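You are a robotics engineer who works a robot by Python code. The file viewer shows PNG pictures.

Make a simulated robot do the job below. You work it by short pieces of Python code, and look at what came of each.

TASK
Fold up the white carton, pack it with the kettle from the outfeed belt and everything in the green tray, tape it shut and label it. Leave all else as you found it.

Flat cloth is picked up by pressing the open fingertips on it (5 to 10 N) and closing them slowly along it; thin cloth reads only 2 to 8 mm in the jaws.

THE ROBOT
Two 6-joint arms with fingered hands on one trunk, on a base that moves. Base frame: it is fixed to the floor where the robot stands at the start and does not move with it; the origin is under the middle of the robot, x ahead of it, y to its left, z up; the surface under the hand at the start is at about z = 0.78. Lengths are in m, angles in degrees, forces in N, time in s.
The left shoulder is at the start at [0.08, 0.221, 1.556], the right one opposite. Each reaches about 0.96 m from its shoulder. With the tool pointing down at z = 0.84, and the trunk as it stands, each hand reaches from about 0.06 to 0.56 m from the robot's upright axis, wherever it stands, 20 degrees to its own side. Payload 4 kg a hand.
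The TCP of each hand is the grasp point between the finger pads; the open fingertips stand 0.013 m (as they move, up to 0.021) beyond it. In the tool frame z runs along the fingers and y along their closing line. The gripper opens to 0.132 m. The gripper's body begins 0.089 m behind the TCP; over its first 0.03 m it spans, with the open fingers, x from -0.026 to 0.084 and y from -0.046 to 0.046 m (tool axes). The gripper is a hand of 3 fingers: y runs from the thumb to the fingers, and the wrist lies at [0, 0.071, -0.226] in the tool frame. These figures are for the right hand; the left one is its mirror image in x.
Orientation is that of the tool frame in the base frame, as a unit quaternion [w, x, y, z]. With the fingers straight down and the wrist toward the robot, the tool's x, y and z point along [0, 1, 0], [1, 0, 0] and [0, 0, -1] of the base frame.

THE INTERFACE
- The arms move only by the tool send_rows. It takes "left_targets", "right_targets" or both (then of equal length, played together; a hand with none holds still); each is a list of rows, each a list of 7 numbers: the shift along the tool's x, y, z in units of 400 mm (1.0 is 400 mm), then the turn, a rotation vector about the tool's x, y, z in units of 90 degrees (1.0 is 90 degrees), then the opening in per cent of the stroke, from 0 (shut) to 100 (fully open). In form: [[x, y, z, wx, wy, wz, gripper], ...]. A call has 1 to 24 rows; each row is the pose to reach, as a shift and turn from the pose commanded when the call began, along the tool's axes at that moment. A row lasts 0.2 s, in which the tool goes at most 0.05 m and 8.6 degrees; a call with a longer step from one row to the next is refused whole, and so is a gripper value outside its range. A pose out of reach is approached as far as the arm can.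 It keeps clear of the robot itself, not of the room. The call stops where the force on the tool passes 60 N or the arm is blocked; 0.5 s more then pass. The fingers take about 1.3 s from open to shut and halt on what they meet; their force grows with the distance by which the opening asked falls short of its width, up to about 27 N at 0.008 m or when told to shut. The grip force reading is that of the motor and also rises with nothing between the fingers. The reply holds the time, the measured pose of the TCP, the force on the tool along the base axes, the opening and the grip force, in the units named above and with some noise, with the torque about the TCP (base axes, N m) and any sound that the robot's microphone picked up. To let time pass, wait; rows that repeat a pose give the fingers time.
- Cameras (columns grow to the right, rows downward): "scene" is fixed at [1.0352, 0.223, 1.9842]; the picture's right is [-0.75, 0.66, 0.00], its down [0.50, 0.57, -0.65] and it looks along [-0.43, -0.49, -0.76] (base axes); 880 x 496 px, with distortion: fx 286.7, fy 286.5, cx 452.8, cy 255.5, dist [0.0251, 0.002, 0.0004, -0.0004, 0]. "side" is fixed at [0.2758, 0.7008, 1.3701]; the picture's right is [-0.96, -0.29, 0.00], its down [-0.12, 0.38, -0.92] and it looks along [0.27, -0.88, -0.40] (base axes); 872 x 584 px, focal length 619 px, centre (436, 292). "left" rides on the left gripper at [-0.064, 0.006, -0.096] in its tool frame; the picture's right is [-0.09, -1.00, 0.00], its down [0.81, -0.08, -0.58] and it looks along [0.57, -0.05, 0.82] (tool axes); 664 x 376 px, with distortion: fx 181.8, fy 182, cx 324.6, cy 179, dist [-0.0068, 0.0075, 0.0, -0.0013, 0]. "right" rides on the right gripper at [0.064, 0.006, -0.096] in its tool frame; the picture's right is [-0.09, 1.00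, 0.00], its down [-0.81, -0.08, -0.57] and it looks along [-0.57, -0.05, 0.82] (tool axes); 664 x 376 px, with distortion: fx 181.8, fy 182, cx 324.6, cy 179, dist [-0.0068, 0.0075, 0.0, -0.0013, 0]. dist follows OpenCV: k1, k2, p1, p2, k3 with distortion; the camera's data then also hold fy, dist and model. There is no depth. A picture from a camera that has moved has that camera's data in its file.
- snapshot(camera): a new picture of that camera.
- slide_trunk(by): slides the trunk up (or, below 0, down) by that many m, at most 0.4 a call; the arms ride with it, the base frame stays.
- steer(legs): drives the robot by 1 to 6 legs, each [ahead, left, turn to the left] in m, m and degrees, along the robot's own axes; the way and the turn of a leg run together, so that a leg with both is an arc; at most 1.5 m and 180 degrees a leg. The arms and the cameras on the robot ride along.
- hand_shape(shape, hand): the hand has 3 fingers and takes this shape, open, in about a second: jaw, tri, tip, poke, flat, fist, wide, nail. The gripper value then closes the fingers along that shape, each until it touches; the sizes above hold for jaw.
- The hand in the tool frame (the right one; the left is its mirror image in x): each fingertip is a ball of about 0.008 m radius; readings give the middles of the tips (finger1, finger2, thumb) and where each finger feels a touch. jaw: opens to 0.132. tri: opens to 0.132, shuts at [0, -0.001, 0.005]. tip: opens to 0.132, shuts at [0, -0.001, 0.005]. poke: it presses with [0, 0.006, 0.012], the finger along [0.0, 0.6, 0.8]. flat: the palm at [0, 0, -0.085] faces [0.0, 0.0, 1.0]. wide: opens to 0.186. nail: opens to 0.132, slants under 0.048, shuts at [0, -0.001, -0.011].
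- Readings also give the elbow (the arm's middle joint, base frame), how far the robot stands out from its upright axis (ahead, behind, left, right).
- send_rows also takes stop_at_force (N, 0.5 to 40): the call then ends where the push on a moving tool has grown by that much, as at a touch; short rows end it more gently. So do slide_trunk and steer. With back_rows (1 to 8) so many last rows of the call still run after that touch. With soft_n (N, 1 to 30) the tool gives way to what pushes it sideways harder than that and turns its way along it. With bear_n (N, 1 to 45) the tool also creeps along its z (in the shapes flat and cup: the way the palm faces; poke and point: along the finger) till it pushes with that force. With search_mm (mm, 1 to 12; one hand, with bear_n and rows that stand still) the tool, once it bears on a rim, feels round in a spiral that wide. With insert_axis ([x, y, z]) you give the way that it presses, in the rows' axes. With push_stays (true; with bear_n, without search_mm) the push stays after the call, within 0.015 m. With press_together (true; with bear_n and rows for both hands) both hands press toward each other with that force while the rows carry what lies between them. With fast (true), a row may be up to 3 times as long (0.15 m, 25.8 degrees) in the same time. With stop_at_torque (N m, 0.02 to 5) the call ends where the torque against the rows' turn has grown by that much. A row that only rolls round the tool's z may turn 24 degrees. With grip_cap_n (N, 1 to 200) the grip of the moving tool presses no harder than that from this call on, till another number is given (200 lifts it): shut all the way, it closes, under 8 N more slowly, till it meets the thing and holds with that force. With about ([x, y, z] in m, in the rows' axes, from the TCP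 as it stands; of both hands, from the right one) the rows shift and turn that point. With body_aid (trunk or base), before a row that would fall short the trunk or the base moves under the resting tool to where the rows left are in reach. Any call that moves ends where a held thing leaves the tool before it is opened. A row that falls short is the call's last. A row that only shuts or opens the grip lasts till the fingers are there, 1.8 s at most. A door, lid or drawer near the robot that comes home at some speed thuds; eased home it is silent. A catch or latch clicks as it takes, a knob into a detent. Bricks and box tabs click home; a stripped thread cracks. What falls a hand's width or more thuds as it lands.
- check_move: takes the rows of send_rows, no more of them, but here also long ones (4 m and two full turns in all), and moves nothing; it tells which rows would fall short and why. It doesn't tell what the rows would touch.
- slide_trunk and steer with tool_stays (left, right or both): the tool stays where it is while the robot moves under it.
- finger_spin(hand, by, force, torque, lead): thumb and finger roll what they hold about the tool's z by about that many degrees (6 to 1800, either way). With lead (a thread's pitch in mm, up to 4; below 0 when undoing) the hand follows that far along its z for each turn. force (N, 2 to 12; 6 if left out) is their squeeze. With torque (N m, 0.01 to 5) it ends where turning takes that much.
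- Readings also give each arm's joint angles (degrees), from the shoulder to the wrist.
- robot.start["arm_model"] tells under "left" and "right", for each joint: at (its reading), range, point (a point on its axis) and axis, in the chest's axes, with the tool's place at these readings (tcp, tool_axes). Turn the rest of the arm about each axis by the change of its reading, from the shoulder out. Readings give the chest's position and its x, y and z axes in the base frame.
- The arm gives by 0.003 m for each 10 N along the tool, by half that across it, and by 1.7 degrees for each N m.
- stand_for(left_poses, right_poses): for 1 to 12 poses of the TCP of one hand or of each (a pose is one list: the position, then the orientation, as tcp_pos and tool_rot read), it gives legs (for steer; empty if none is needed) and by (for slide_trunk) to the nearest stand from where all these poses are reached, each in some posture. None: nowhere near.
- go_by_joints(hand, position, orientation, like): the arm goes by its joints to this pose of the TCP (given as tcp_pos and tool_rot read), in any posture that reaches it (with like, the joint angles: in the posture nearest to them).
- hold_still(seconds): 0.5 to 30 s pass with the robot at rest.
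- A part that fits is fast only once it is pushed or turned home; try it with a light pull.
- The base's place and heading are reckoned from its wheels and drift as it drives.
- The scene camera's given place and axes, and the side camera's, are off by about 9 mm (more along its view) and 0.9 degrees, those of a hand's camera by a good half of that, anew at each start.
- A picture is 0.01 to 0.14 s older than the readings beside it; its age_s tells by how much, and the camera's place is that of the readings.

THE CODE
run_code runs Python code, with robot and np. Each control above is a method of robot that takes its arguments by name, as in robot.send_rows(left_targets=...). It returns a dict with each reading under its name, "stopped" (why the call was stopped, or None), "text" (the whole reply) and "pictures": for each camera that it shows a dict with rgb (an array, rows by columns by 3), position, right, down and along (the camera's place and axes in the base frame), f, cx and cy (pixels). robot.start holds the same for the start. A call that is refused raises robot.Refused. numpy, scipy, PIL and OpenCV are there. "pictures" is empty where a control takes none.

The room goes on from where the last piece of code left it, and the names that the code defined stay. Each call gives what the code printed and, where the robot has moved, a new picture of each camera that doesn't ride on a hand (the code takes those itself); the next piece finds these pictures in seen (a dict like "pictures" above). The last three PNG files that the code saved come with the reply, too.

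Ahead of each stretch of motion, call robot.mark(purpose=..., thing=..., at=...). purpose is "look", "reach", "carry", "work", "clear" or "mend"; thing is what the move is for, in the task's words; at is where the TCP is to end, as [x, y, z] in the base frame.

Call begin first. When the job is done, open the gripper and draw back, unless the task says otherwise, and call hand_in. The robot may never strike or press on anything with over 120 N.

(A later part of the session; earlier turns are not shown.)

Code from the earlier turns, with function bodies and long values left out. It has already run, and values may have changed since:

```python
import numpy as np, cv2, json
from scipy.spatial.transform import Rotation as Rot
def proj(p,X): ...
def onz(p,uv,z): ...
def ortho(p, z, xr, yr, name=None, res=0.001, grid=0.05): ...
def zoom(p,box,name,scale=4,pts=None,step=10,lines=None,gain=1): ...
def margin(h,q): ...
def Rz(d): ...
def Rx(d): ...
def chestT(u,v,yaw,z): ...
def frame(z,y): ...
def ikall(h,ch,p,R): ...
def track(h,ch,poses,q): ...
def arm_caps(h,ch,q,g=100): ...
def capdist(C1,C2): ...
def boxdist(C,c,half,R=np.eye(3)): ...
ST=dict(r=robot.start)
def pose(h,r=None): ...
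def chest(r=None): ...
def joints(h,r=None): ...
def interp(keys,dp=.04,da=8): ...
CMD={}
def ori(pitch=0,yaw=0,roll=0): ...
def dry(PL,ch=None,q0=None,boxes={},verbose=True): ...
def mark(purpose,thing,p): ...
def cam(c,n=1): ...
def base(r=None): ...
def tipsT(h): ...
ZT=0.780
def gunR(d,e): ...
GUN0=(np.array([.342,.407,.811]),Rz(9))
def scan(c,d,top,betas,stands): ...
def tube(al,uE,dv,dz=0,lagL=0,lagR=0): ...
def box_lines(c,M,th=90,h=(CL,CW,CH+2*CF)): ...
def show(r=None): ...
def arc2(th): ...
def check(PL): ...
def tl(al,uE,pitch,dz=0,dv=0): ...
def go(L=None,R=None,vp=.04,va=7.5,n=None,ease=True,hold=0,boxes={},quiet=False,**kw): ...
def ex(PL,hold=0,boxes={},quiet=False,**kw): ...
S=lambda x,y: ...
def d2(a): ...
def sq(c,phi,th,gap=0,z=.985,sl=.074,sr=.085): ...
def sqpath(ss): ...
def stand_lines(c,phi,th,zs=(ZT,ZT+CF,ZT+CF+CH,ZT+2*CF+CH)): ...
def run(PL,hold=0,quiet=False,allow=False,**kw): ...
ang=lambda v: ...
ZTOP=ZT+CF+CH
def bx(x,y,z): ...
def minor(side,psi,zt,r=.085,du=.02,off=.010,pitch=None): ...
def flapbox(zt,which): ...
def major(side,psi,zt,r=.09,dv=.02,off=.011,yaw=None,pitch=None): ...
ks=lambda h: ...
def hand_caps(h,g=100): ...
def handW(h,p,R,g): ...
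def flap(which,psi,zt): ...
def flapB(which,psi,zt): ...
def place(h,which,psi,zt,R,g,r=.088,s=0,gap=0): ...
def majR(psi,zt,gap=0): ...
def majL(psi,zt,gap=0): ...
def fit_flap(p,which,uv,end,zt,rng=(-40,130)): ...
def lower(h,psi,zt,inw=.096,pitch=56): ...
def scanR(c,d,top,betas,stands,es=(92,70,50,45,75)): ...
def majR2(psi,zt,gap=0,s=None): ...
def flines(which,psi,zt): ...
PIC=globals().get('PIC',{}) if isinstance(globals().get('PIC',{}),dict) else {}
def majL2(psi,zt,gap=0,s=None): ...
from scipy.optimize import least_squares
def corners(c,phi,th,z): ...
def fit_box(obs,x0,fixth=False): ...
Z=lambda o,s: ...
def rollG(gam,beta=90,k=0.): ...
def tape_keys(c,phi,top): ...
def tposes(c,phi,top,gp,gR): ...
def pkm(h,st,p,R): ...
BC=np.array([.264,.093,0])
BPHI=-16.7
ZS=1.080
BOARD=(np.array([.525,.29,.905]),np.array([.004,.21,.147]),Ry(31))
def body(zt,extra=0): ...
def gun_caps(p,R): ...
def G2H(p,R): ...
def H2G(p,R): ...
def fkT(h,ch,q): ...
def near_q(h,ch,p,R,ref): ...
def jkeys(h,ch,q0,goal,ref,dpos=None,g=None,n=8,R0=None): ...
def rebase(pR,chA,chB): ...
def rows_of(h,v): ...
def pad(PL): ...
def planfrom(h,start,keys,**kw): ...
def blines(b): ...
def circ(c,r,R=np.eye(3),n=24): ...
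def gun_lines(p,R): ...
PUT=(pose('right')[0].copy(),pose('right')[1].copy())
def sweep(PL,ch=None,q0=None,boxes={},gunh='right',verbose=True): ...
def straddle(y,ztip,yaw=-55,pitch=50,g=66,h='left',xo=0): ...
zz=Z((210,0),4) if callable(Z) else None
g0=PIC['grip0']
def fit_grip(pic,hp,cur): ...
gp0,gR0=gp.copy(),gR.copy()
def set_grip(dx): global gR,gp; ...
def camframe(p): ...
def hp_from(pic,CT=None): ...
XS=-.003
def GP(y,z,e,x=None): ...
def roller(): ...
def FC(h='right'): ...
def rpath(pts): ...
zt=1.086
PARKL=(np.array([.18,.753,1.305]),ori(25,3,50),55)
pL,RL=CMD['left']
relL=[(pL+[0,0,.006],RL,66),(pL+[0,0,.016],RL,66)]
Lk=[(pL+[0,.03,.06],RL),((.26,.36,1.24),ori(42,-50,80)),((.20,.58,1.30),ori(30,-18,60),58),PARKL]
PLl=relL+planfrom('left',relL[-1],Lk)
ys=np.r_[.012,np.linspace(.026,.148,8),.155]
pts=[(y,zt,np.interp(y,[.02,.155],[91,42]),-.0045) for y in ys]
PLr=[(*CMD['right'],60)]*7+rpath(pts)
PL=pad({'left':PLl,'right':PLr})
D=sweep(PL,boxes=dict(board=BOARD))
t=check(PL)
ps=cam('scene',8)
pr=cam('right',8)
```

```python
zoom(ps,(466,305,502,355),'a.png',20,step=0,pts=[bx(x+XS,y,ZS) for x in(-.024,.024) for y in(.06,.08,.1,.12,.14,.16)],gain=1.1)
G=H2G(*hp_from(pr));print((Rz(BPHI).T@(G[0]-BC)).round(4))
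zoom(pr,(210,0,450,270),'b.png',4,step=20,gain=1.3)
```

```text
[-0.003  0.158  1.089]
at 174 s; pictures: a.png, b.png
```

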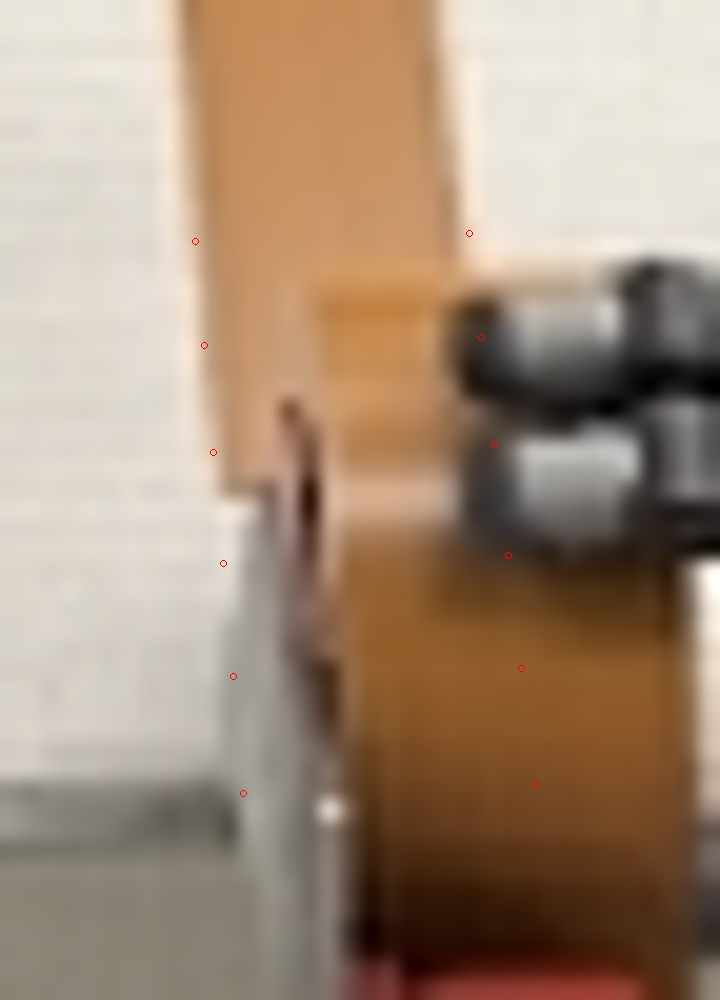

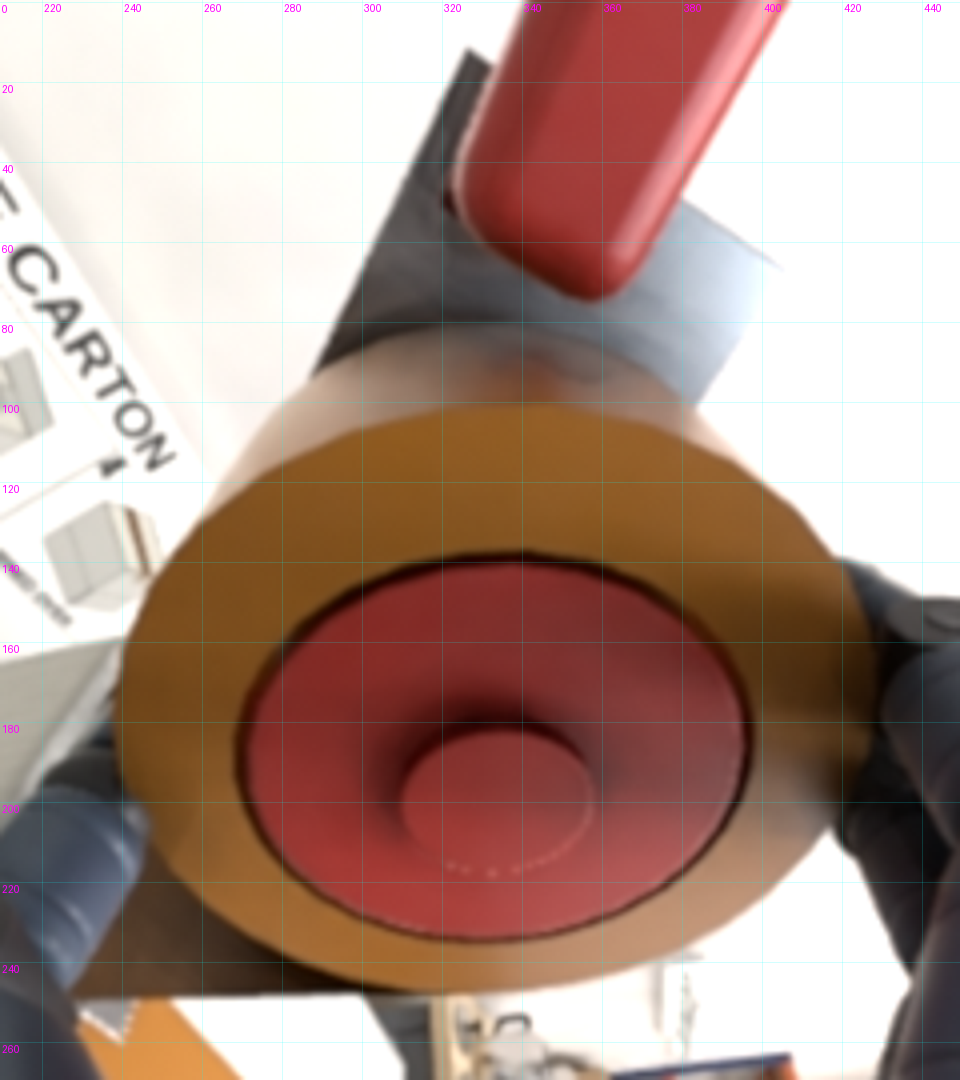

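```python
mark('mend','tape on the bottom seam',GP(.095,1.083,42)[0])
r=ex({'right':rpath([(.145,1.086,42,-.0045),(.12,1.086,42,-.0045),(.095,1.086,42,-.0045)])},quiet=True);print(roller(),FC())
r=run({'right':rpath([(.095,z,42,-.0045) for z in (1.083,1.080,1.077,1.074)])},stop_at_force=5);print(roller(),FC())
```

```text
[-0.005  0.096  1.089] [ 0.14  1.41 -1.4 ]
STOPPED: stopped in row 3 (right hand): the force on the tool changed by as much as was asked; the commanded pose now lies on the row's line, as far along as the tool got
left [0.179 0.755 1.302] z [ 0.9   0.05 -0.42] y [ 0.31 -0.75  0.59] F [-0.1  0.7  0.7]  T [-0.    0.01  0.02] w 0.0733 gf 0.0 q [ 26.  22. 113.  -6. -90. -70.]
right [0.293 0.224 1.201] z [ 0.93 -0.36  0.  ] y [-0.05 -0.12  0.99] F [-0.4  0.4  0.1]  T [-0.18  0.07 -0.04] w 0.1015 gf 27.0 q [-30.  13.  96. -42. -79.  65.]
t 177.1 ['right_touch: [[0.0099, 0.0546, 0.0057], [-0.0108, 0.0547, 0.0061], [-0.0008, -0.0501, 0.0047]]']
[-0.004  0.094  1.089] [-0.47  0.26  0.1 ]
at 177 s; pictures: scene, side
```

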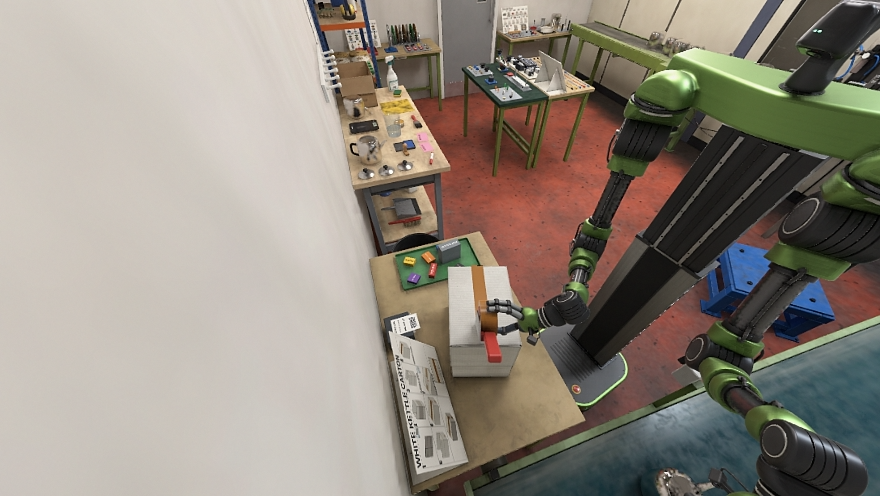

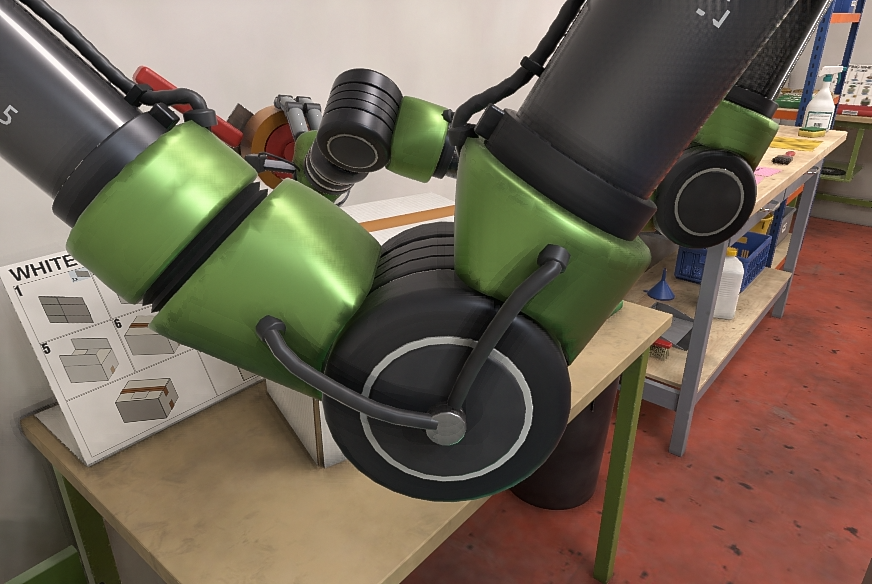

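```python
x0=-.005
pts=[(.098,1.0872,42,x0),(.112,1.086,42,x0),(.128,1.085,41,x0),(.144,1.084,40,x0),(.156,1.0835,39,x0)]
mark('work','tape on the bottom seam',GP(.168,1.018,38)[0])
r=ex({'right':rpath(pts)},quiet=True,hold=1);print(roller(),FC(),r['text'].split('\n')[-1])
ps=cam('scene',4);zoom(ps,(462,305,512,375),'a.png',14,step=0)
F=FC()
if F[2]>-2:
    pts=[(.162,1.083,38,x0),(.168,1.0805,38,x0),(.1715,1.074,38,x0),(.171,1.064,38,x0),(.1695,1.053,38,x0),(.168,1.042,38,x0),(.1665,1.031,38,x0),(.165,1.020,38,x0)]
    r=ex({'right':rpath(pts)},hold=2);print(roller(),FC())
    ps=cam('scene',4);pr=cam('right',4);G=H2G(*pose('right'));LN=stand_lines(BC,BPHI,90,(ZT,ZTOP))
    zoom(ps,(440,290,560,410),'b.png',8,step=0,lines=LN);zoom(pr,(0,0,664,376),'c.png',2,step=0,lines=LN)
```

```text
!! off right 0.0045 0.7
[-0.005  0.153  1.088] [-0.08 -0.06  6.8 ] heard: rip
right n 8 err 0.0001 margin [ 72.  90.  65. 117.  36.  95.] min|j6| 72 step 4 end [-34.  24.  67. -47. -72.  77.]
  arms 0.208@2 {'table_r': (0.282, 7)}
STOPPED: stopped in row 8 (right hand): the held thing left the tool; the commanded pose is now the measured one
left [0.178 0.755 1.302] z [ 0.9   0.05 -0.42] y [ 0.31 -0.75  0.59] F [-0.3 -0.7  0. ]  T [-0.03 -0.02  0.01] w 0.0733 gf 0.0 q [ 26.  22. 113.  -6. -90. -70.]
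right [0.317 0.302 1.151] z [ 0.94 -0.35  0.01] y [-0.02 -0.04  1.  ] F [-0.7 -0.9 -1.9]  T [-0.05 -0.   -0.02] w 0.0838 gf 0.1 q [-35.  24.  71. -47. -75.  74.]
t 180.5 ['right_touch: [-, -, [0.0015, -0.0552, 0.002]]', 'heard: rip, snap']
Traceback (most recent call last):
  File "code107", line 9, in <module>
    r=ex({'right':rpath(pts)},hold=2);print(roller(),FC())
  File "code45", line 7, in ex
    return run(PL,hold,quiet,**kw)
  File "code57", line 7, in run
    if not(allow or 'stop_at_force' in kw): raise RuntimeError('stopped: %s'%r['stopped'])
                                            ^^^^^^^^^^^^^^^^^^^^^^^^^^^^^^^^^^^^^^^^^^^^^^
RuntimeError: stopped: stopped in row 8 (right hand): the held thing left the tool; the commanded pose is now the measured one
at 181 s; pictures: scene, side, a.png
```

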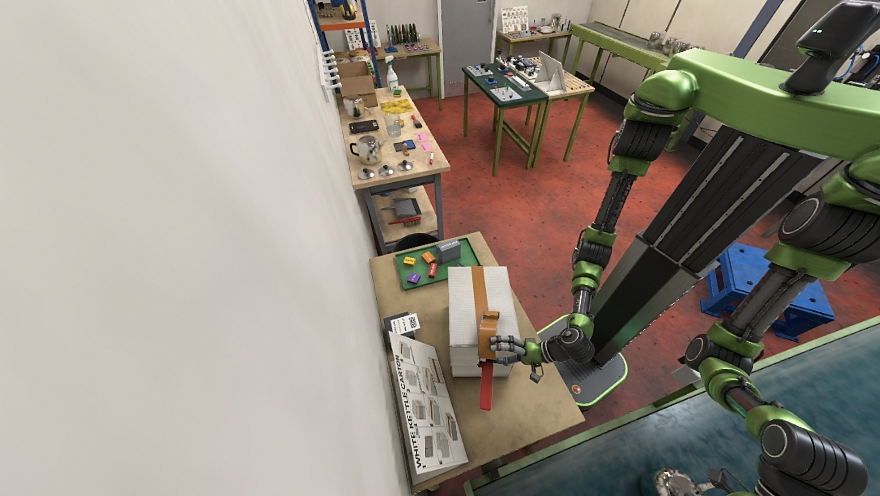

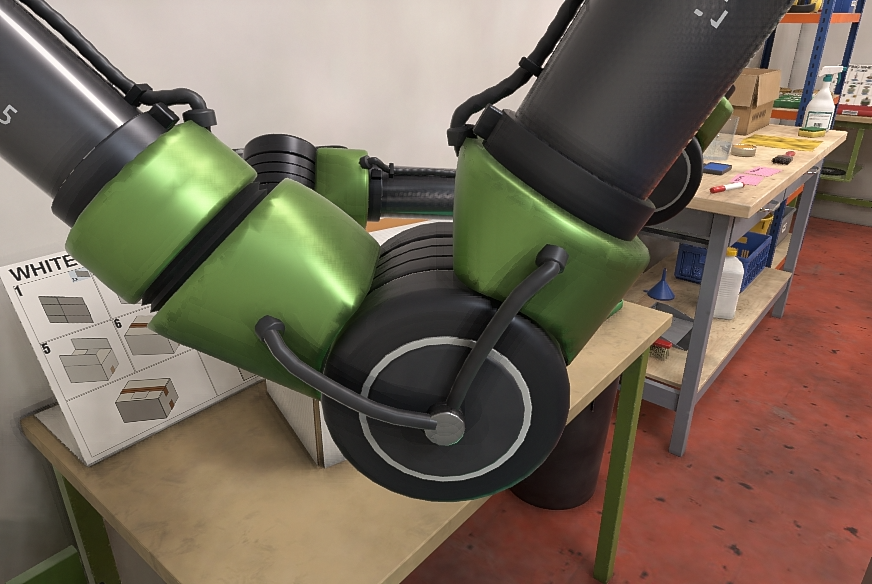

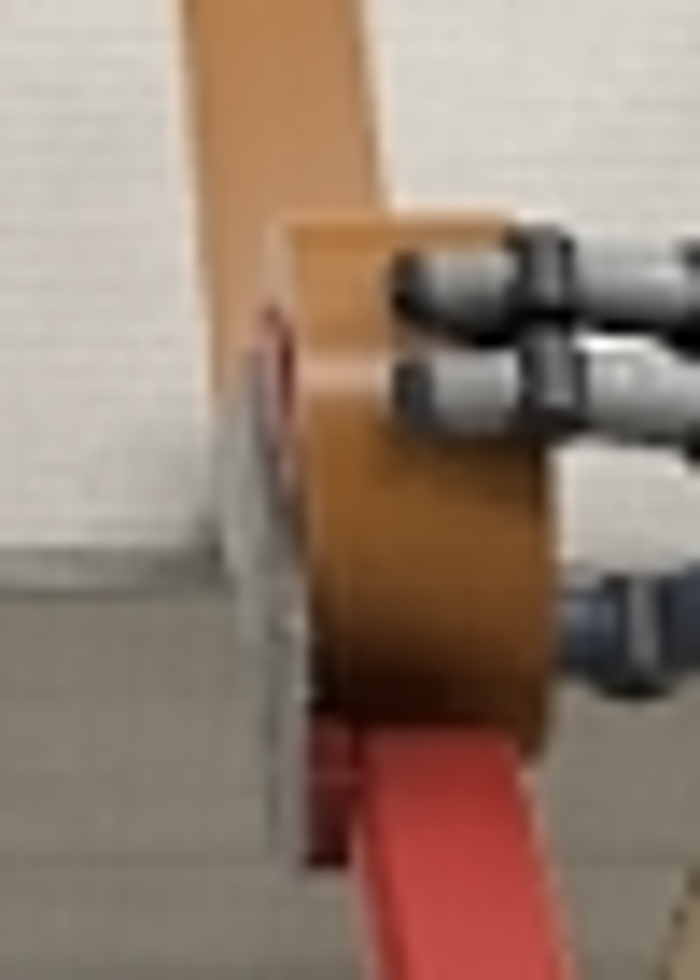

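```python
ps=cam('scene',4);pr=cam('right',4);pl=cam('left',2);pd=cam('side',2)
print(ST['r']['text'])
LN=stand_lines(BC,BPHI,90,(ZT,ZTOP))
zoom(ps,(440,290,560,420),'a.png',9,step=0,lines=LN);zoom(pr,(0,0,664,376),'b.png',2,step=0,lines=LN)
zoom(pl,(0,0,664,376),'c.png',1.5,step=0,lines=LN)
```

```text
t: 180.5
left_tcp_pos: [0.7881, 0.514, 1.302]
left_tool_rot: [0.268, 0.83, 0.152, 0.465]
left_force: [-0.5, -0.5, 0.0]
left_torque: [-0.04, -0.01, 0.01]
left_grip_width: 0.0733
left_grip_force: 0.0
left_shape: jaw
left_fingertips: [[-0.0124, 0.045, 0.0055], [0.012, 0.0446, 0.0049], [0.0003, -0.0465, 0.004]]
left_joint angles: [25.7, 22.2, 0.0, 113.3, -5.5, -90.2, -70.2]
left_elbow: [0.3335, 0.4497, 1.2212]
right_tcp_pos: [0.7418, 0.0424, 1.1506]
right_tool_rot: [0.645, 0.653, 0.265, 0.297]
right_force: [-1.0, -0.6, -1.9]
right_torque: [-0.05, 0.02, -0.02]
right_grip_width: 0.0838
right_grip_force: 0.1
right_shape: jaw
right_fingertips: [[0.0127, 0.0474, 0.0046], [-0.0121, 0.049, 0.0047], [0.0001, -0.0559, 0.0026]]
right_touch: [-, -, [0.0015, -0.0552, 0.002]]
right_joint angles: [-35.1, 24.0, 0.0, 70.8, -47.1, -75.1, 74.3]
right_elbow: [0.2601, 0.0465, 1.2292]
right joints allow a turn about the tool's z of: [70.0, -80.0]
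trunk travel left (down, up): [-0.81, 0.03]
robot x, y, heading: [0.0507, 0.1962, -9.6]
stands out: [0.731, 0.29, 0.51, 0.319]
chest position: [0.0546, 0.198, 1.5564]
chest axes: [[0.9859, -0.1672, -0.0033], [0.1672, 0.9859, -0.0012], [0.0034, 0.0006, 1.0]]
heard: rip, snap
stopped in row 8 (right hand): the held thing left the tool; the commanded pose is now the measured one
at 181 s; pictures: a.png, b.png, c.png
```

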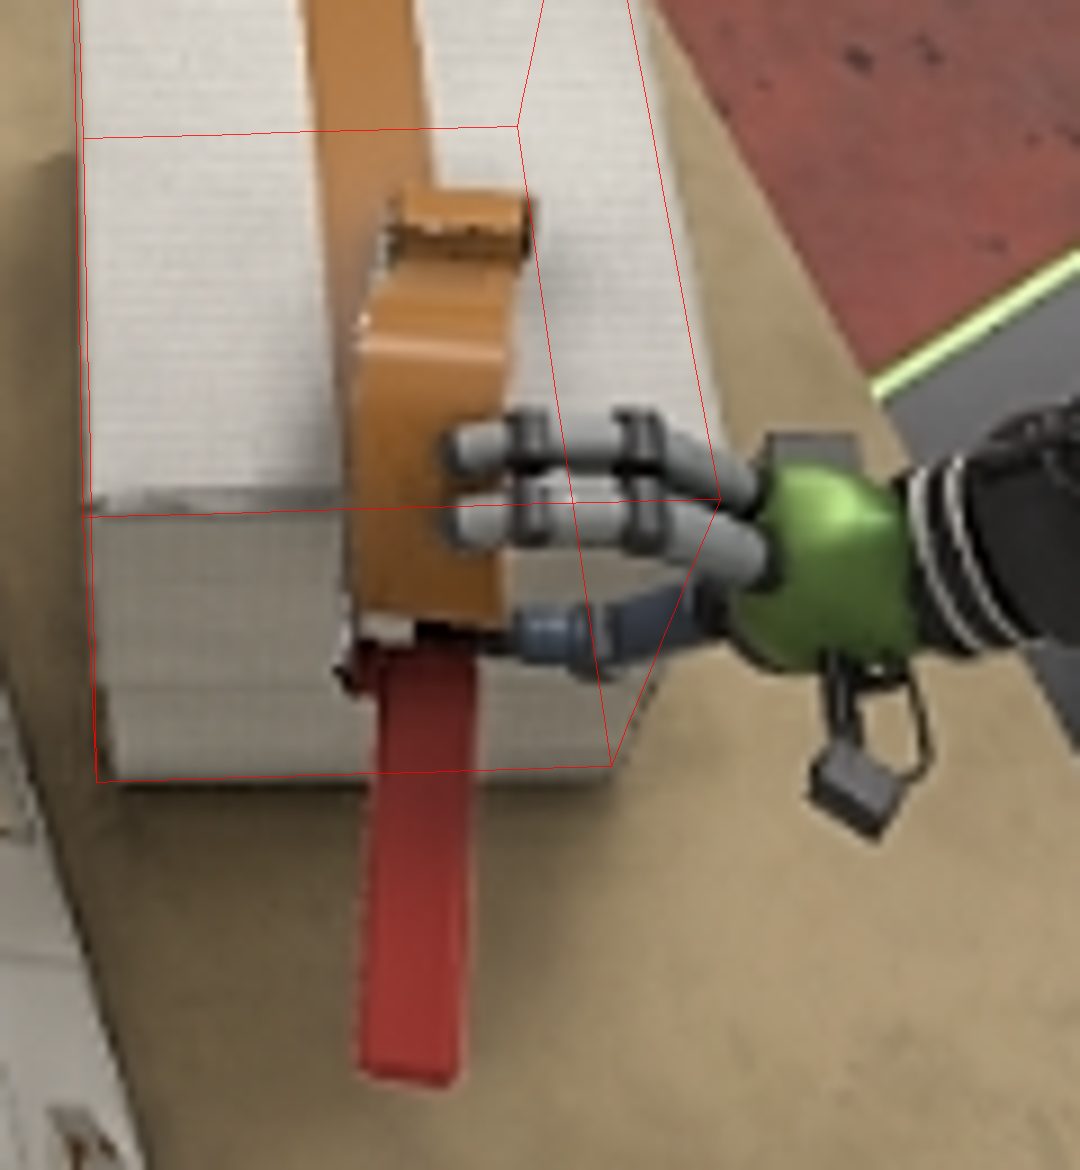

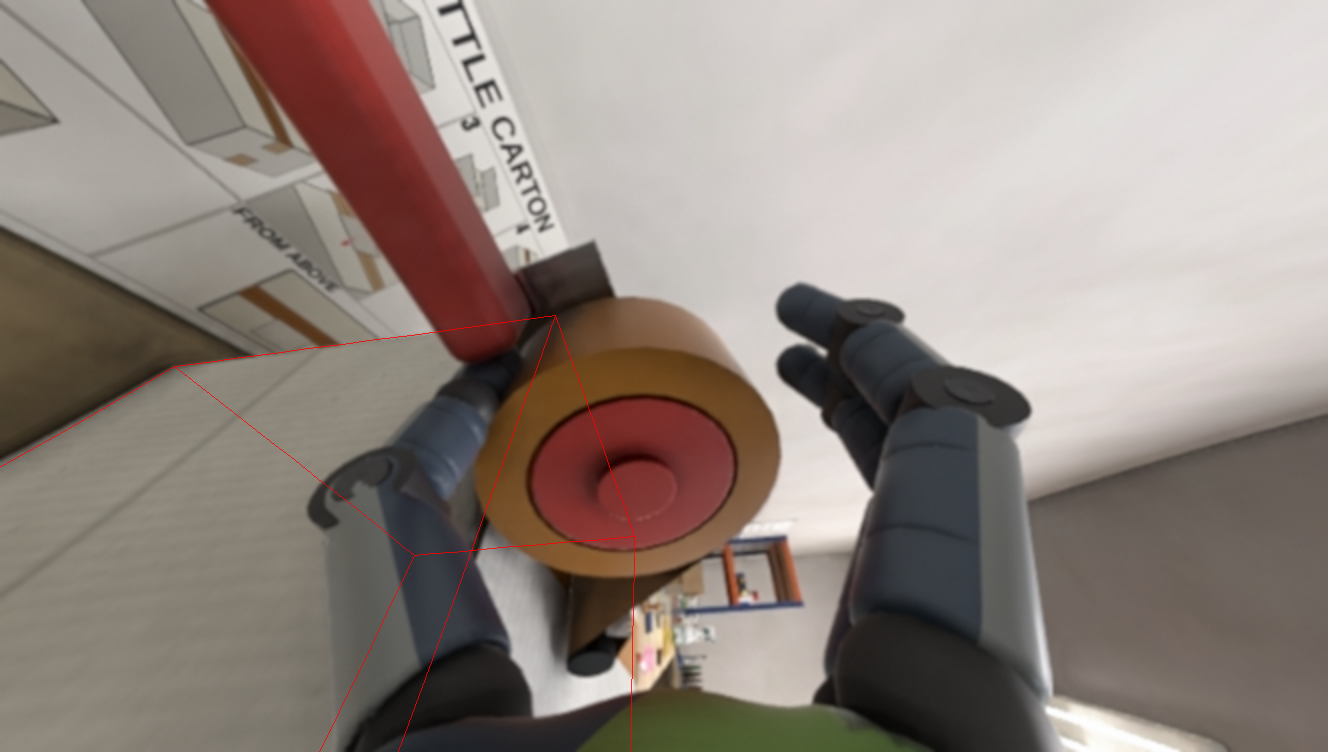

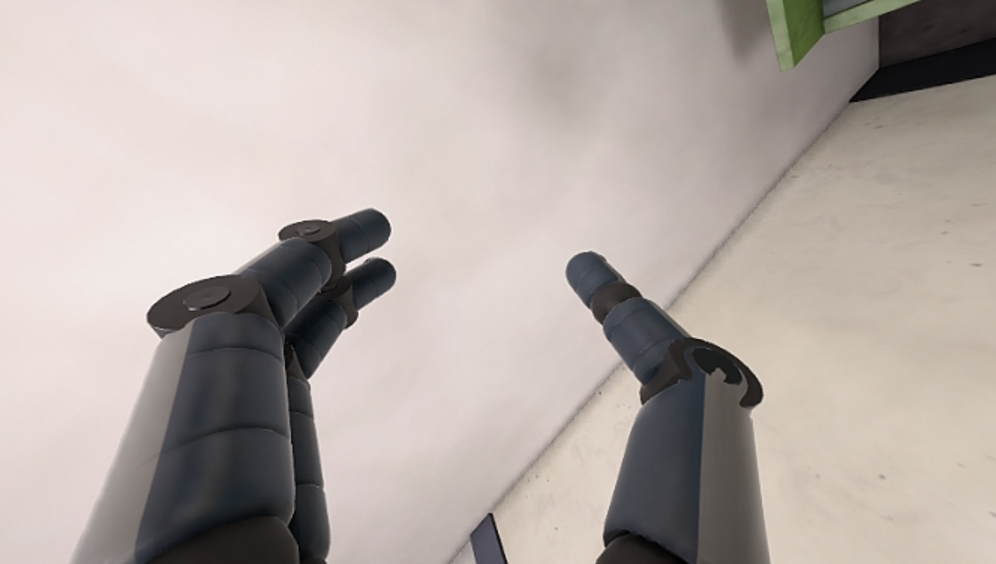

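```python
pr2=cam('right',2);print('change',np.abs(pr2['rgb']-pr['rgb']).mean())
PIC['slipR']=pr;PIC['slipS']=ps
zoom(pr,(200,100,420,350),'b.png',4,step=20,gain=1.4)
zoom(ps,(470,305,510,415),'a.png',10,step=10,gain=1.2)
```

```text
change 4.656205273220542
at 181 s; pictures: b.png, a.png
```

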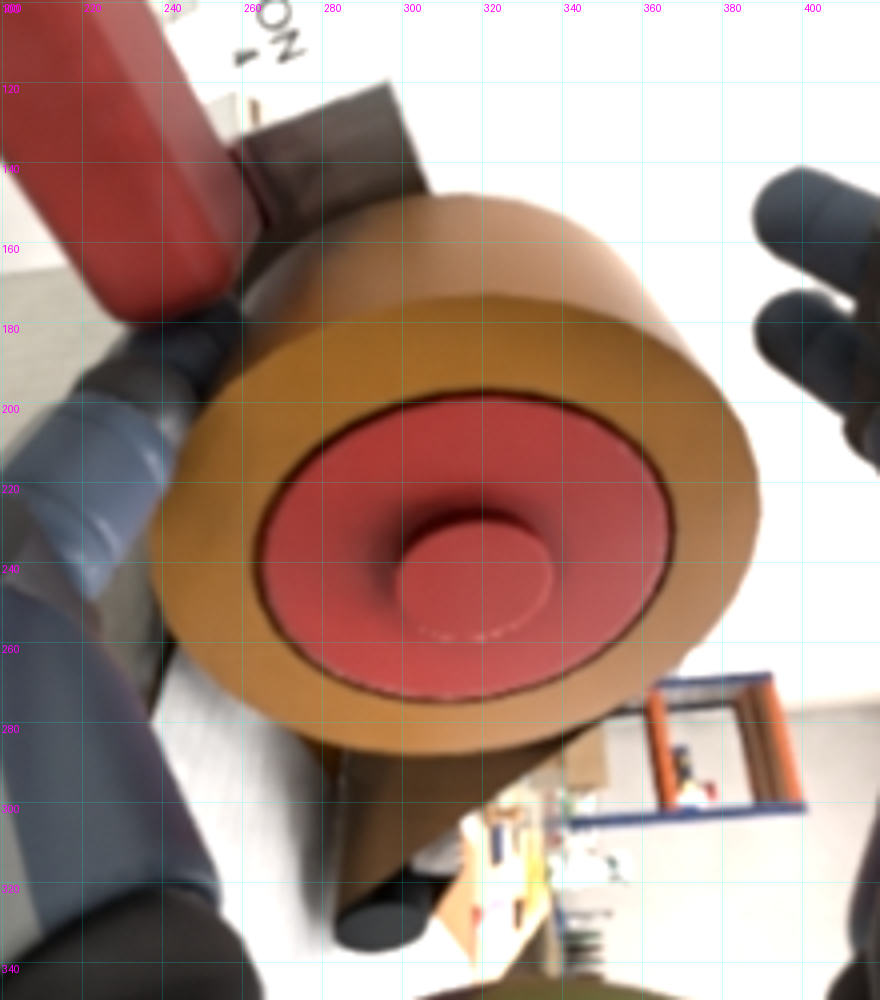

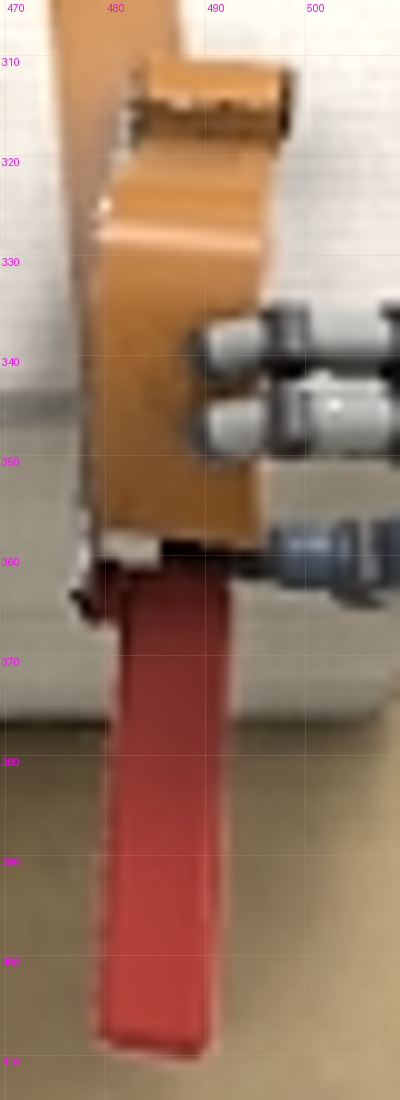

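```python
def ray(p,uv):
    a=onz(p,uv,p['position'][2]-1.)
    return a
def unproj(p,uv):
    x=(np.array(uv,float)-[p['cx'],p['cy']])/p['f'];d=np.array(p['along'])+x[0]*np.array(p['right'])+x[1]*np.array(p['down'])
    for i in range(5):
        e=(np.array(uv)-proj(p,np.array(p['position'])+d))/p['f'];d=d+e[0]*np.array(p['right'])+e[1]*np.array(p['down'])
    return d/np.linalg.norm(d)
RC0=np.array([-.1075,.0575])
def fit_gun(pts,circs,p0,R0,w0=1e-3):
    def res(x):
        p=p0+x[:3]/1000;R=Rot.from_rotvec(np.radians(x[3:])).as_matrix()@R0;o=[]
        for pic,X,uv in pts: o+=list(proj(pic,p+R@np.array(X))-np.array(uv))
        for pic,uv,r,k in circs:
            c=R.T@(np.array(pic['position'])-p);d=R.T@unproj(pic,uv);t=(k-c[2])/d[2];q=c+d*t;o.append((np.linalg.norm(q[:2]-RC0)-r)*1000)
        return o+list(x*w0)
    s=least_squares(res,np.zeros(6));print(np.round(s.fun[:-6],1));return p0+s.x[:3]/1000,Rot.from_rotvec(np.radians(s.x[3:])).as_matrix()@R0
# check the model's circles on the reference picture
Gref=(PUT[0]-PUT[1]@gR0.T@gp0,PUT[1]@gR0.T)
for nm,P in (('ring',[(515,557),(485,931),(243,757),(760,735)]),('outer',[(520,406),(480,980),(890,665),(114,715)])):
    X=np.array([(onz(g0,zz(*uv),.836)-Gref[0])@Gref[1] for uv in P])[:,:2]
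    s=least_squares(lambda x:np.linalg.norm(X-x[:2],axis=1)-x[2],[-.1,.06,.04]);print(nm,s.x.round(4))
XR=(onz(PIC['gunB'],Z((200,0),5)(292,853),.837));XC=onz(PIC['gunB'],Z((200,0),5)(667,626),.836);print('roller-roll (T)',(XR-XC),(XR-XC)@GUN0[1])
z2=Z((200,100),4);z3=Z((470,305),10)
circs=[(pr,z2(*uv),.0365,.025) for uv in [(485,394),(440,700),(257,565),(673,530)]]+[(pr,z2(*uv),.053,.025) for uv in [(490,295),(430,754),(150,545),(760,510)]]+[(pr,z2(460,193),.053,-.025)]
pts=[(pr,(-.002,.002,.026),z2(382,927)),(pr,(-.181,.073,-.027),z2(388,80)),(ps,(-.002,.002,.026),z3(290,103)),(ps,(-.29,.039,0),z3(150,1040))]
Gs=fit_gun(pts,circs,bx(0,.09,1.11),gunR(d2(BPHI+90),-15))
C=Rz(BPHI).T;print('roller',(C@(Gs[0]-BC)).round(4),'axes(cols a,b,k)\n',(C@Gs[1]).round(3))
for nm,X in (('roll c',(*RC0,0)),('handle front',(-.165,.03,0)),('handle end',(-.29,.03,0)),('plate A',(-.179,.018,-.029))): print(nm,(C@(Gs[0]+Gs[1]@np.array(X)-BC)).round(4))
print('tips (gun frame)',((tipsT('right')-Gs[0])@Gs[1]).round(4),'carton',((tipsT('right')-BC)@Rz(BPHI)).round(4))
zoom(pr,(0,0,664,376),'b.png',2,step=0,lines=gun_lines(*Gs));zoom(ps,(440,290,560,420),'a.png',9,step=0,lines=gun_lines(*Gs))
```

```text
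Traceback (most recent call last):
  File "code110", line 2, in ray
    a=onz(p,uv,p['position'][2]-1.)
  File "code3", line 21, in onz
    d=ray(p,uv); return p['position']+d*(z-p['position'][2])/d[2]
  File "code110", line 2, in ray
    a=onz(p,uv,p['position'][2]-1.)
  File "code3", line 21, in onz
    d=ray(p,uv); return p['position']+d*(z-p['position'][2])/d[2]
RecursionError: maximum recursion depth exceeded
at 181 s; pictures: none, as the robot has not moved
```

```python
def ray(p,uv): return unproj(p,uv)
for nm,P in (('ring',[(515,557),(485,931),(243,757),(760,735)]),('outer',[(520,406),(480,980),(890,665),(114,715)])):
    X=np.array([(onz(g0,zz(*uv),.836)-Gref[0])@Gref[1] for uv in P])[:,:2]
    s=least_squares(lambda x:np.linalg.norm(X-x[:2],axis=1)-x[2],[-.1,.06,.04]);print(nm,s.x.round(4))
XR=(onz(PIC['gunB'],Z((200,0),5)(292,853),.837));XC=onz(PIC['gunB'],Z((200,0),5)(667,626),.836);print('roller-roll (T)',(XR-XC),(XR-XC)@GUN0[1])
z2=Z((200,100),4);z3=Z((470,305),10)
circs=[(pr,z2(*uv),.0365,.025) for uv in [(485,394),(440,700),(257,565),(673,530)]]+[(pr,z2(*uv),.053,.025) for uv in [(490,295),(430,754),(150,545),(760,510)]]+[(pr,z2(460,193),.053,-.025)]
pts=[(pr,(-.002,.002,.026),z2(382,927)),(pr,(-.181,.073,-.027),z2(388,80)),(ps,(-.002,.002,.026),z3(290,103)),(ps,(-.29,.039,0),z3(150,1040))]
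Gs=fit_gun(pts,circs,bx(0,.09,1.11),gunR(d2(BPHI+90),-15))
C=Rz(BPHI).T;print('roller',(C@(Gs[0]-BC)).round(4),'axes(cols a,b,k)\n',(C@Gs[1]).round(3))
for nm,X in (('roll c',(*RC0,0)),('handle front',(-.165,.03,0)),('handle end',(-.29,.03,0)),('plate A',(-.179,.018,-.029))): print(nm,(C@(Gs[0]+Gs[1]@np.array(X)-BC)).round(4))
print('tips (gun frame)',((tipsT('right')-Gs[0])@Gs[1]).round(4),'carton',((tipsT('right')-BC)@Rz(BPHI)).round(4))
zoom(pr,(0,0,664,376),'b.png',2,step=0,lines=gun_lines(*Gs));zoom(ps,(440,290,560,420),'a.png',9,step=0,lines=gun_lines(*Gs))
```

```text
ring [-0.111  0.059  0.035]
outer [-0.111  0.059  0.051]
roller-roll (T) [ 0.114 -0.037  0.001] [ 0.106 -0.055  0.001]
[ 1.4  0.3  1.6 -0.3 -0.1  0.5  0.9 -0.2 -0.3 -0.6 -0.3  1.1  0.2 -0.  -0.4  1.5 -0.4]
roller [-0.032  0.061  1.092] axes(cols a,b,k)
 [[-0.14   0.199 -0.97 ]
 [-0.98   0.113  0.164]
 [ 0.142  0.973  0.18 ]]
roll c [-0.006  0.173  1.133]
handle front [-0.003  0.226  1.098]
handle end [0.014 0.349 1.08 ]
plate A [0.024 0.234 1.079]
tips (gun frame) [[-0.15   0.127  0.019]
 [-0.125  0.125  0.017]
 [-0.157  0.025  0.001]] carton [[-0.005  0.225  1.199]
 [-0.006  0.201  1.199]
 [-0.007  0.218  1.095]]
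at 181 s; pictures: b.png, a.png
```

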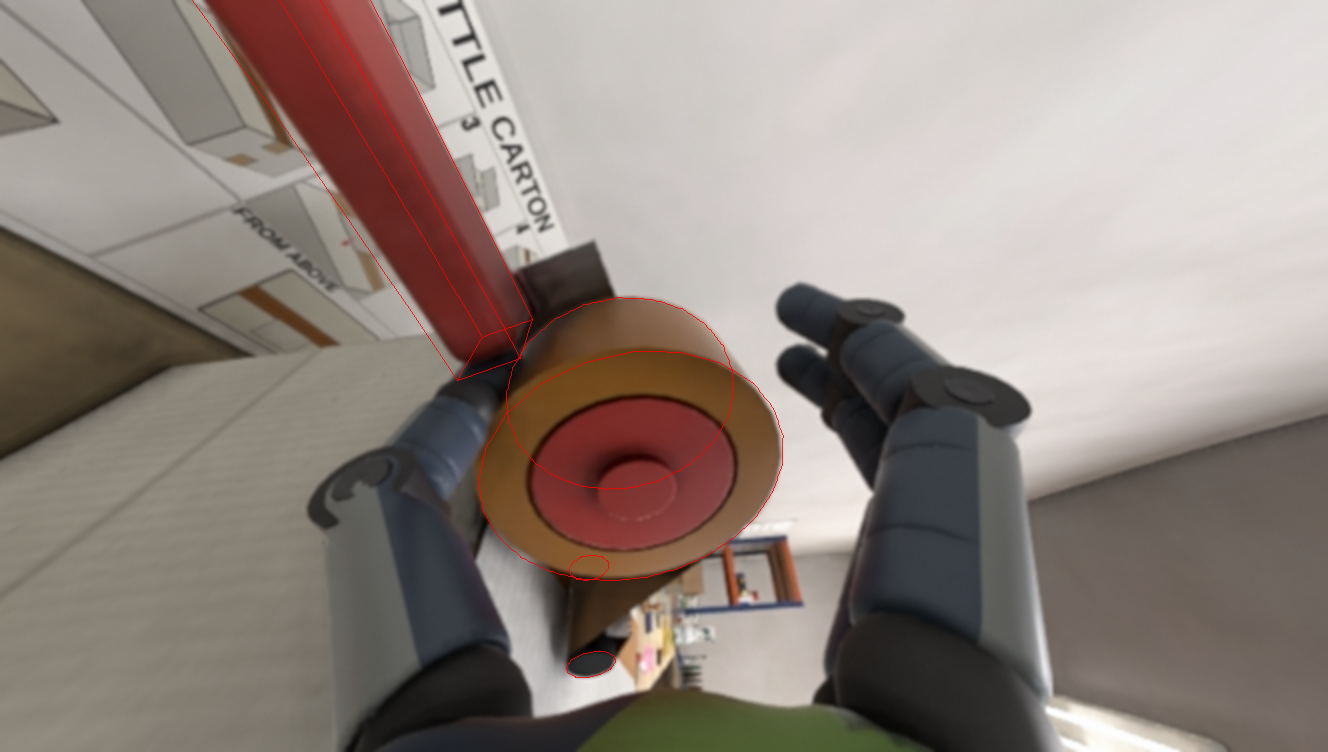

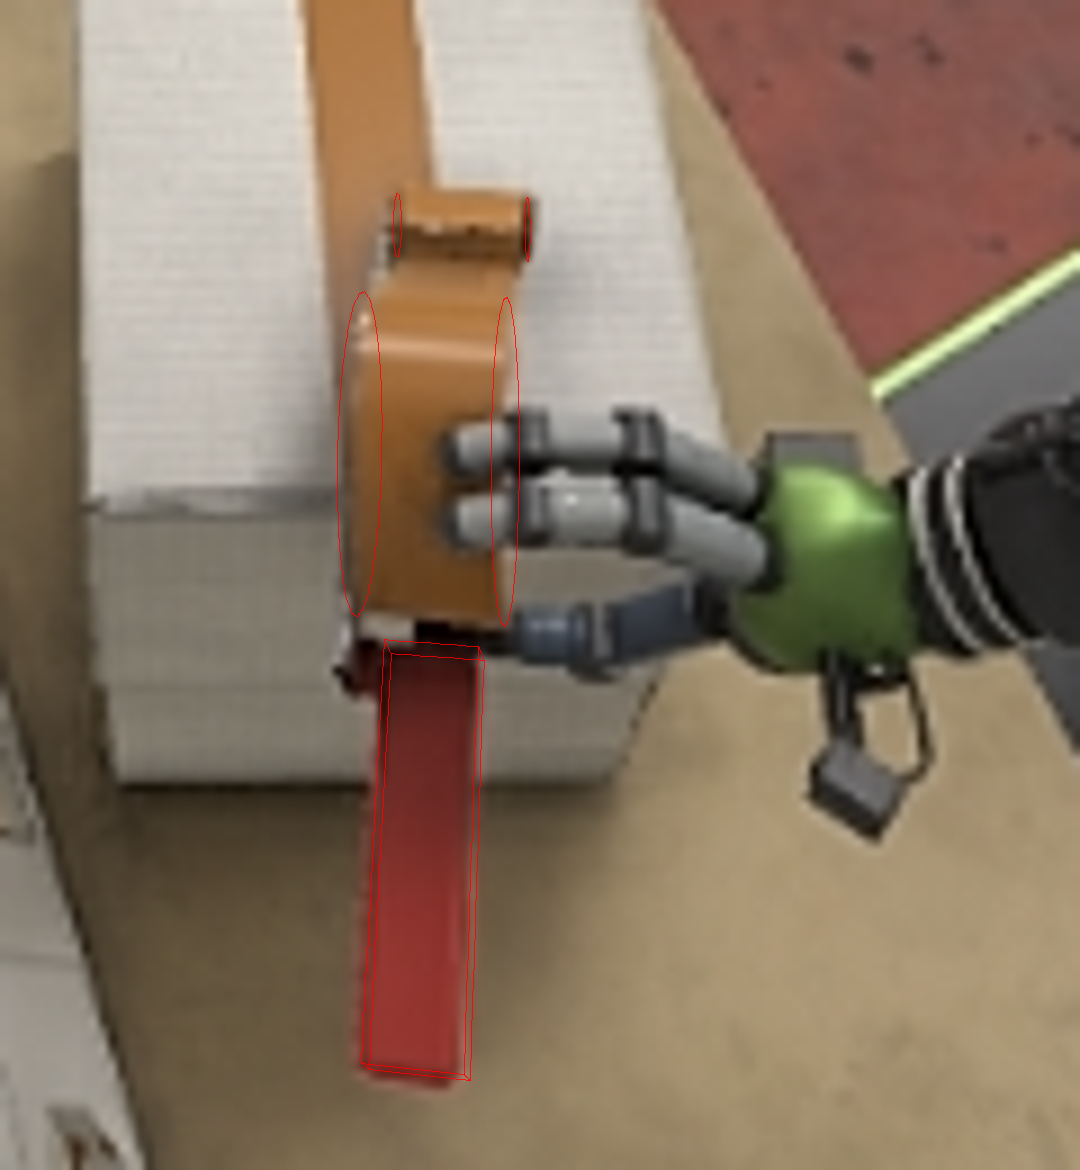

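```python
def handG(beta,ys=1,da=-.205):
    b=np.radians(beta);return np.array([da,.030,0]),frame((np.cos(b),0,-np.sin(b)),(0,ys,0))
ch=chest();Cr=arm_caps('right',ch,joints('right'),70);dd=d2(BPHI+90)
for beta in (10,20,30,40,50):
  for da in (-.205,-.225):
    hp_,hR_=handG(beta,1,da);P=(Gs[0]+Gs[1]@hp_,Gs[1]@hR_);S=ikall('left',ch,*P)
    o=[(np.degrees(q).round(0).tolist(),round(capdist(arm_caps('left',ch,q,40),Cr),3)) for q in S]
    print(beta,da,o)
    if da==-.205 and S:
        K=[(Gs[0],Gs[1])]+[(bx(XS,y,z),gunR(dd,e)) for y,z,e in [(.12,1.092,35),(.165,1.092,20),(.177,1.075,0),(.177,1.02,-10),(.19,1.01,55)]]
        PP=interp([(p+R@hp_,R@hR_) for p,R in K],.04,8)
        for q in S:
            Q,E=track('left',ch,PP,q);print('    path',E.max().round(4),np.array([margin('left',x) for x in Q]).min(0).round(0))
        for z in (1.35,1.45,1.55):
            print('    put',z,[np.degrees(q).round(0).tolist() for q in ikall('left',chestT(*base(),z),GUN0[0]+GUN0[1]@hp_,GUN0[1]@hR_)])
```

```text
10 -0.205 []
10 -0.225 []
20 -0.205 []
20 -0.225 []
30 -0.205 []
30 -0.225 []
40 -0.205 []
40 -0.225 []
50 -0.205 []
50 -0.225 []
at 181 s; pictures: none, as the robot has not moved
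```

```python
for beta in (55,65,75):
  for da in (-.22,-.24,-.26):
    hp_,hR_=handG(beta,1,da);P=(Gs[0]+Gs[1]@hp_,Gs[1]@hR_);S=ikall('left',ch,*P)
    print(beta,da,[(np.degrees(q).round(0).tolist(),round(capdist(arm_caps('left',ch,q,40),Cr),3)) for q in S if q[4]<0])
GT=(bx(XS,-.035,1.0922),gunR(dd,-8))
def rollG(gam,beta=90,k=0.):
    g=np.radians(gam);y=np.array([np.cos(g),np.sin(g),0]);f=np.array([np.sin(g),-np.cos(g),0]);b=np.radians(beta)
    return np.array([*RC0,k]),frame(f*np.cos(b)+np.array([0,0,-np.sin(b)]),y)
for gam in (135,145,155):
  for beta in (85,95):
    hp_,hR_=rollG(gam,beta,.005)
    K=[GT]+[(bx(XS,y,z),gunR(dd,e)) for y,z,e in [(.12,1.092,30),(.165,1.092,25),(.177,1.075,20),(.177,1.02,20),(.19,1.01,70)]]
    PP=interp([(p+R@hp_,R@hR_) for p,R in K],.04,8);o=[]
    for q in ikall('left',ch,*PP[0]):
        Q,E=track('left',ch,PP,q)
        if q[4]<0:o.append((E.max().round(4),np.degrees(Q[[0,-8,-1]]).round(0).tolist()))
    print(gam,beta,o,'clear',round(boxdist(handW('left',*PP[0],100),*body(ZS)),3))
    for z in (1.3,1.42,1.55):
        print('    put',z,[np.degrees(q).round(0).tolist() for q in ikall('left',chestT(*base(),z),GUN0[0]+GUN0[1]@hp_,GUN0[1]@hR_) if q[4]<0])
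```

```text
55 -0.22 []
55 -0.24 []
55 -0.26 []
65 -0.22 [([-1.0, 39.0, 40.0, 46.0, -71.0, -70.0], 0.001)]
65 -0.24 [([1.0, 43.0, 31.0, 47.0, -69.0, -75.0], 0.006)]
65 -0.26 []
75 -0.22 [([-3.0, 30.0, 56.0, 40.0, -68.0, -55.0], -0.014)]
75 -0.24 [([-1.0, 33.0, 51.0, 41.0, -67.0, -58.0], 0.002)]
75 -0.26 [([0.0, 36.0, 45.0, 42.0, -66.0, -62.0], 0.006)]
135 85 [(np.float64(0.0), [[-27.0, 11.0, 79.0, 60.0, -43.0, -9.0], [-8.0, 17.0, 73.0, 47.0, -53.0, -31.0], [-26.0, 11.0, 87.0, -13.0, -46.0, -16.0]])] clear -0.0
    put 1.3 [[-6.0, 23.0, 85.0, 24.0, -75.0, 136.0]]
    put 1.42 [[-6.0, 22.0, 66.0, 27.0, -57.0, 127.0]]
    put 1.55 []
135 95 [(np.float64(0.0), [[-30.0, 11.0, 85.0, 42.0, -44.0, 15.0], [-12.0, 14.0, 79.0, 34.0, -51.0, -12.0], [-30.0, 11.0, 84.0, -29.0, -45.0, 5.0]])] clear 0.0
    put 1.3 [[-3.0, 27.0, 78.0, 31.0, -80.0, 137.0]]
    put 1.42 [[-3.0, 28.0, 57.0, 35.0, -63.0, 126.0]]
    put 1.55 []
145 85 [(np.float64(0.0), [[-27.0, 11.0, 77.0, 72.0, -42.0, -12.0], [-7.0, 17.0, 70.0, 56.0, -56.0, -30.0], [-24.0, 11.0, 86.0, -2.0, -47.0, -17.0]])] clear -0.005
    put 1.3 [[-7.0, 22.0, 86.0, 17.0, -72.0, 147.0]]
    put 1.42 [[-7.0, 21.0, 67.0, 20.0, -53.0, 140.0]]
    put 1.55 []
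145 95 [(np.float64(0.0), [[-29.0, 11.0, 84.0, 53.0, -43.0, 13.0], [-11.0, 15.0, 77.0, 43.0, -53.0, -11.0], [-29.0, 11.0, 85.0, -18.0, -46.0, 4.0]])] clear 0.011
    put 1.3 [[-4.0, 26.0, 81.0, 26.0, -76.0, 147.0]]
    put 1.42 [[-4.0, 26.0, 61.0, 30.0, -58.0, 137.0]]
    put 1.55 []
155 85 [(np.float64(0.0), [[-27.0, 12.0, 74.0, 84.0, -43.0, -14.0], [-6.0, 18.0, 67.0, 64.0, -58.0, -29.0], [-22.0, 11.0, 86.0, 8.0, -48.0, -17.0]])] clear -0.008
    put 1.3 [[-9.0, 22.0, 87.0, 10.0, -70.0, 158.0]]
    put 1.42 [[-9.0, 21.0, 68.0, 12.0, -50.0, 154.0]]
    put 1.55 []
155 95 [(np.float64(0.0), [[-28.0, 11.0, 82.0, 65.0, -43.0, 11.0], [-10.0, 16.0, 75.0, 51.0, -55.0, -10.0], [-27.0, 11.0, 86.0, -7.0, -47.0, 3.0]])] clear 0.011
    put 1.3 [[-5.0, 24.0, 83.0, 20.0, -72.0, 158.0]]
    put 1.42 [[-5.0, 24.0, 64.0, 24.0, -54.0, 149.0]]
    put 1.55 []
at 181 s; pictures: none, as the robot has not moved
```

```python
def closest(A,B):
    o=[(capdist([a],[b]),i,j) for i,a in enumerate(A) for j,b in enumerate(B)];o.sort();return [(round(d,3),i,j) for d,i,j in o[:3]]
print(len(Cr))
for beta in (60,68,75):
 for da in (-.25,-.27):
  for ys,tilt in ((1,0),(1,-15),(1,-30),(1,15),(-1,0)):
    hp_,hR_=handG(beta,ys,da);hR_=Rx(tilt)@hR_;P=(Gs[0]+Gs[1]@hp_,Gs[1]@hR_);S=ikall('left',ch,*P)
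    for q in S[:1]:
        print(beta,da,ys,tilt,P[1][:,2].round(2),np.degrees(q).round(0).tolist(),closest(arm_caps('left',ch,q,35),Cr))
```

```text
18
68 -0.25 1 0 [ 0.66 -0.74 -0.11] [1.0, 42.0, 34.0, 46.0, -68.0, -71.0] [(0.008, 2, 2), (0.03, 2, 0), (0.041, 0, 2)]
68 -0.25 1 -15 [ 0.58 -0.74 -0.34] [-0.0, 48.0, 31.0, 34.0, -78.0, -61.0] [(-0.011, 2, 2), (0.031, 2, 0), (0.034, 0, 2)]
68 -0.25 1 15 [ 0.69 -0.72  0.13] [2.0, 44.0, 19.0, 67.0, -56.0, -95.0] [(0.039, 2, 2), (0.043, 2, 0), (0.046, 14, 13)]
68 -0.27 1 0 [ 0.66 -0.74 -0.11] [2.0, 49.0, 19.0, 49.0, -64.0, -79.0] [(0.021, 2, 2), (0.05, 2, 0), (0.055, 15, 13)]
75 -0.25 1 0 [ 0.74 -0.65 -0.14] [-0.0, 34.0, 48.0, 42.0, -67.0, -60.0] [(0.003, 2, 2), (0.015, 2, 0), (0.027, 0, 2)]
75 -0.25 1 -15 [ 0.66 -0.65 -0.37] [-2.0, 40.0, 46.0, 30.0, -79.0, -50.0] [(-0.024, 2, 2), (0.016, 2, 0), (0.018, 0, 2)]
75 -0.25 1 -30 [ 0.52 -0.62 -0.58] [-4.0, 51.0, 32.0, 21.0, -87.0, -46.0] [(-0.005, 2, 2), (0.023, 0, 2), (0.03, 15, 13)]
75 -0.25 1 15 [ 0.77 -0.63  0.11] [0.0, 33.0, 40.0, 61.0, -54.0, -79.0] [(0.029, 2, 0), (0.036, 2, 2), (0.041, 2, 1)]
75 -0.27 1 0 [ 0.74 -0.65 -0.14] [1.0, 38.0, 41.0, 43.0, -65.0, -63.0] [(0.01, 2, 2), (0.034, 2, 0), (0.041, 14, 13)]
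75 -0.27 1 -15 [ 0.66 -0.65 -0.37] [-0.0, 44.0, 39.0, 30.0, -77.0, -53.0] [(-0.006, 2, 2), (0.035, 2, 0), (0.037, 15, 13)]
75 -0.27 1 -30 [ 0.52 -0.62 -0.58] [-3.0, 61.0, 12.0, 21.0, -78.0, -51.0] [(0.006, 2, 2), (0.041, 0, 2), (0.048, 2, 0)]
75 -0.27 1 15 [ 0.77 -0.63  0.11] [2.0, 38.0, 31.0, 63.0, -53.0, -84.0] [(0.041, 2, 2), (0.046, 2, 0), (0.049, 14, 13)]
at 181 s; pictures: none, as the robot has not moved
```

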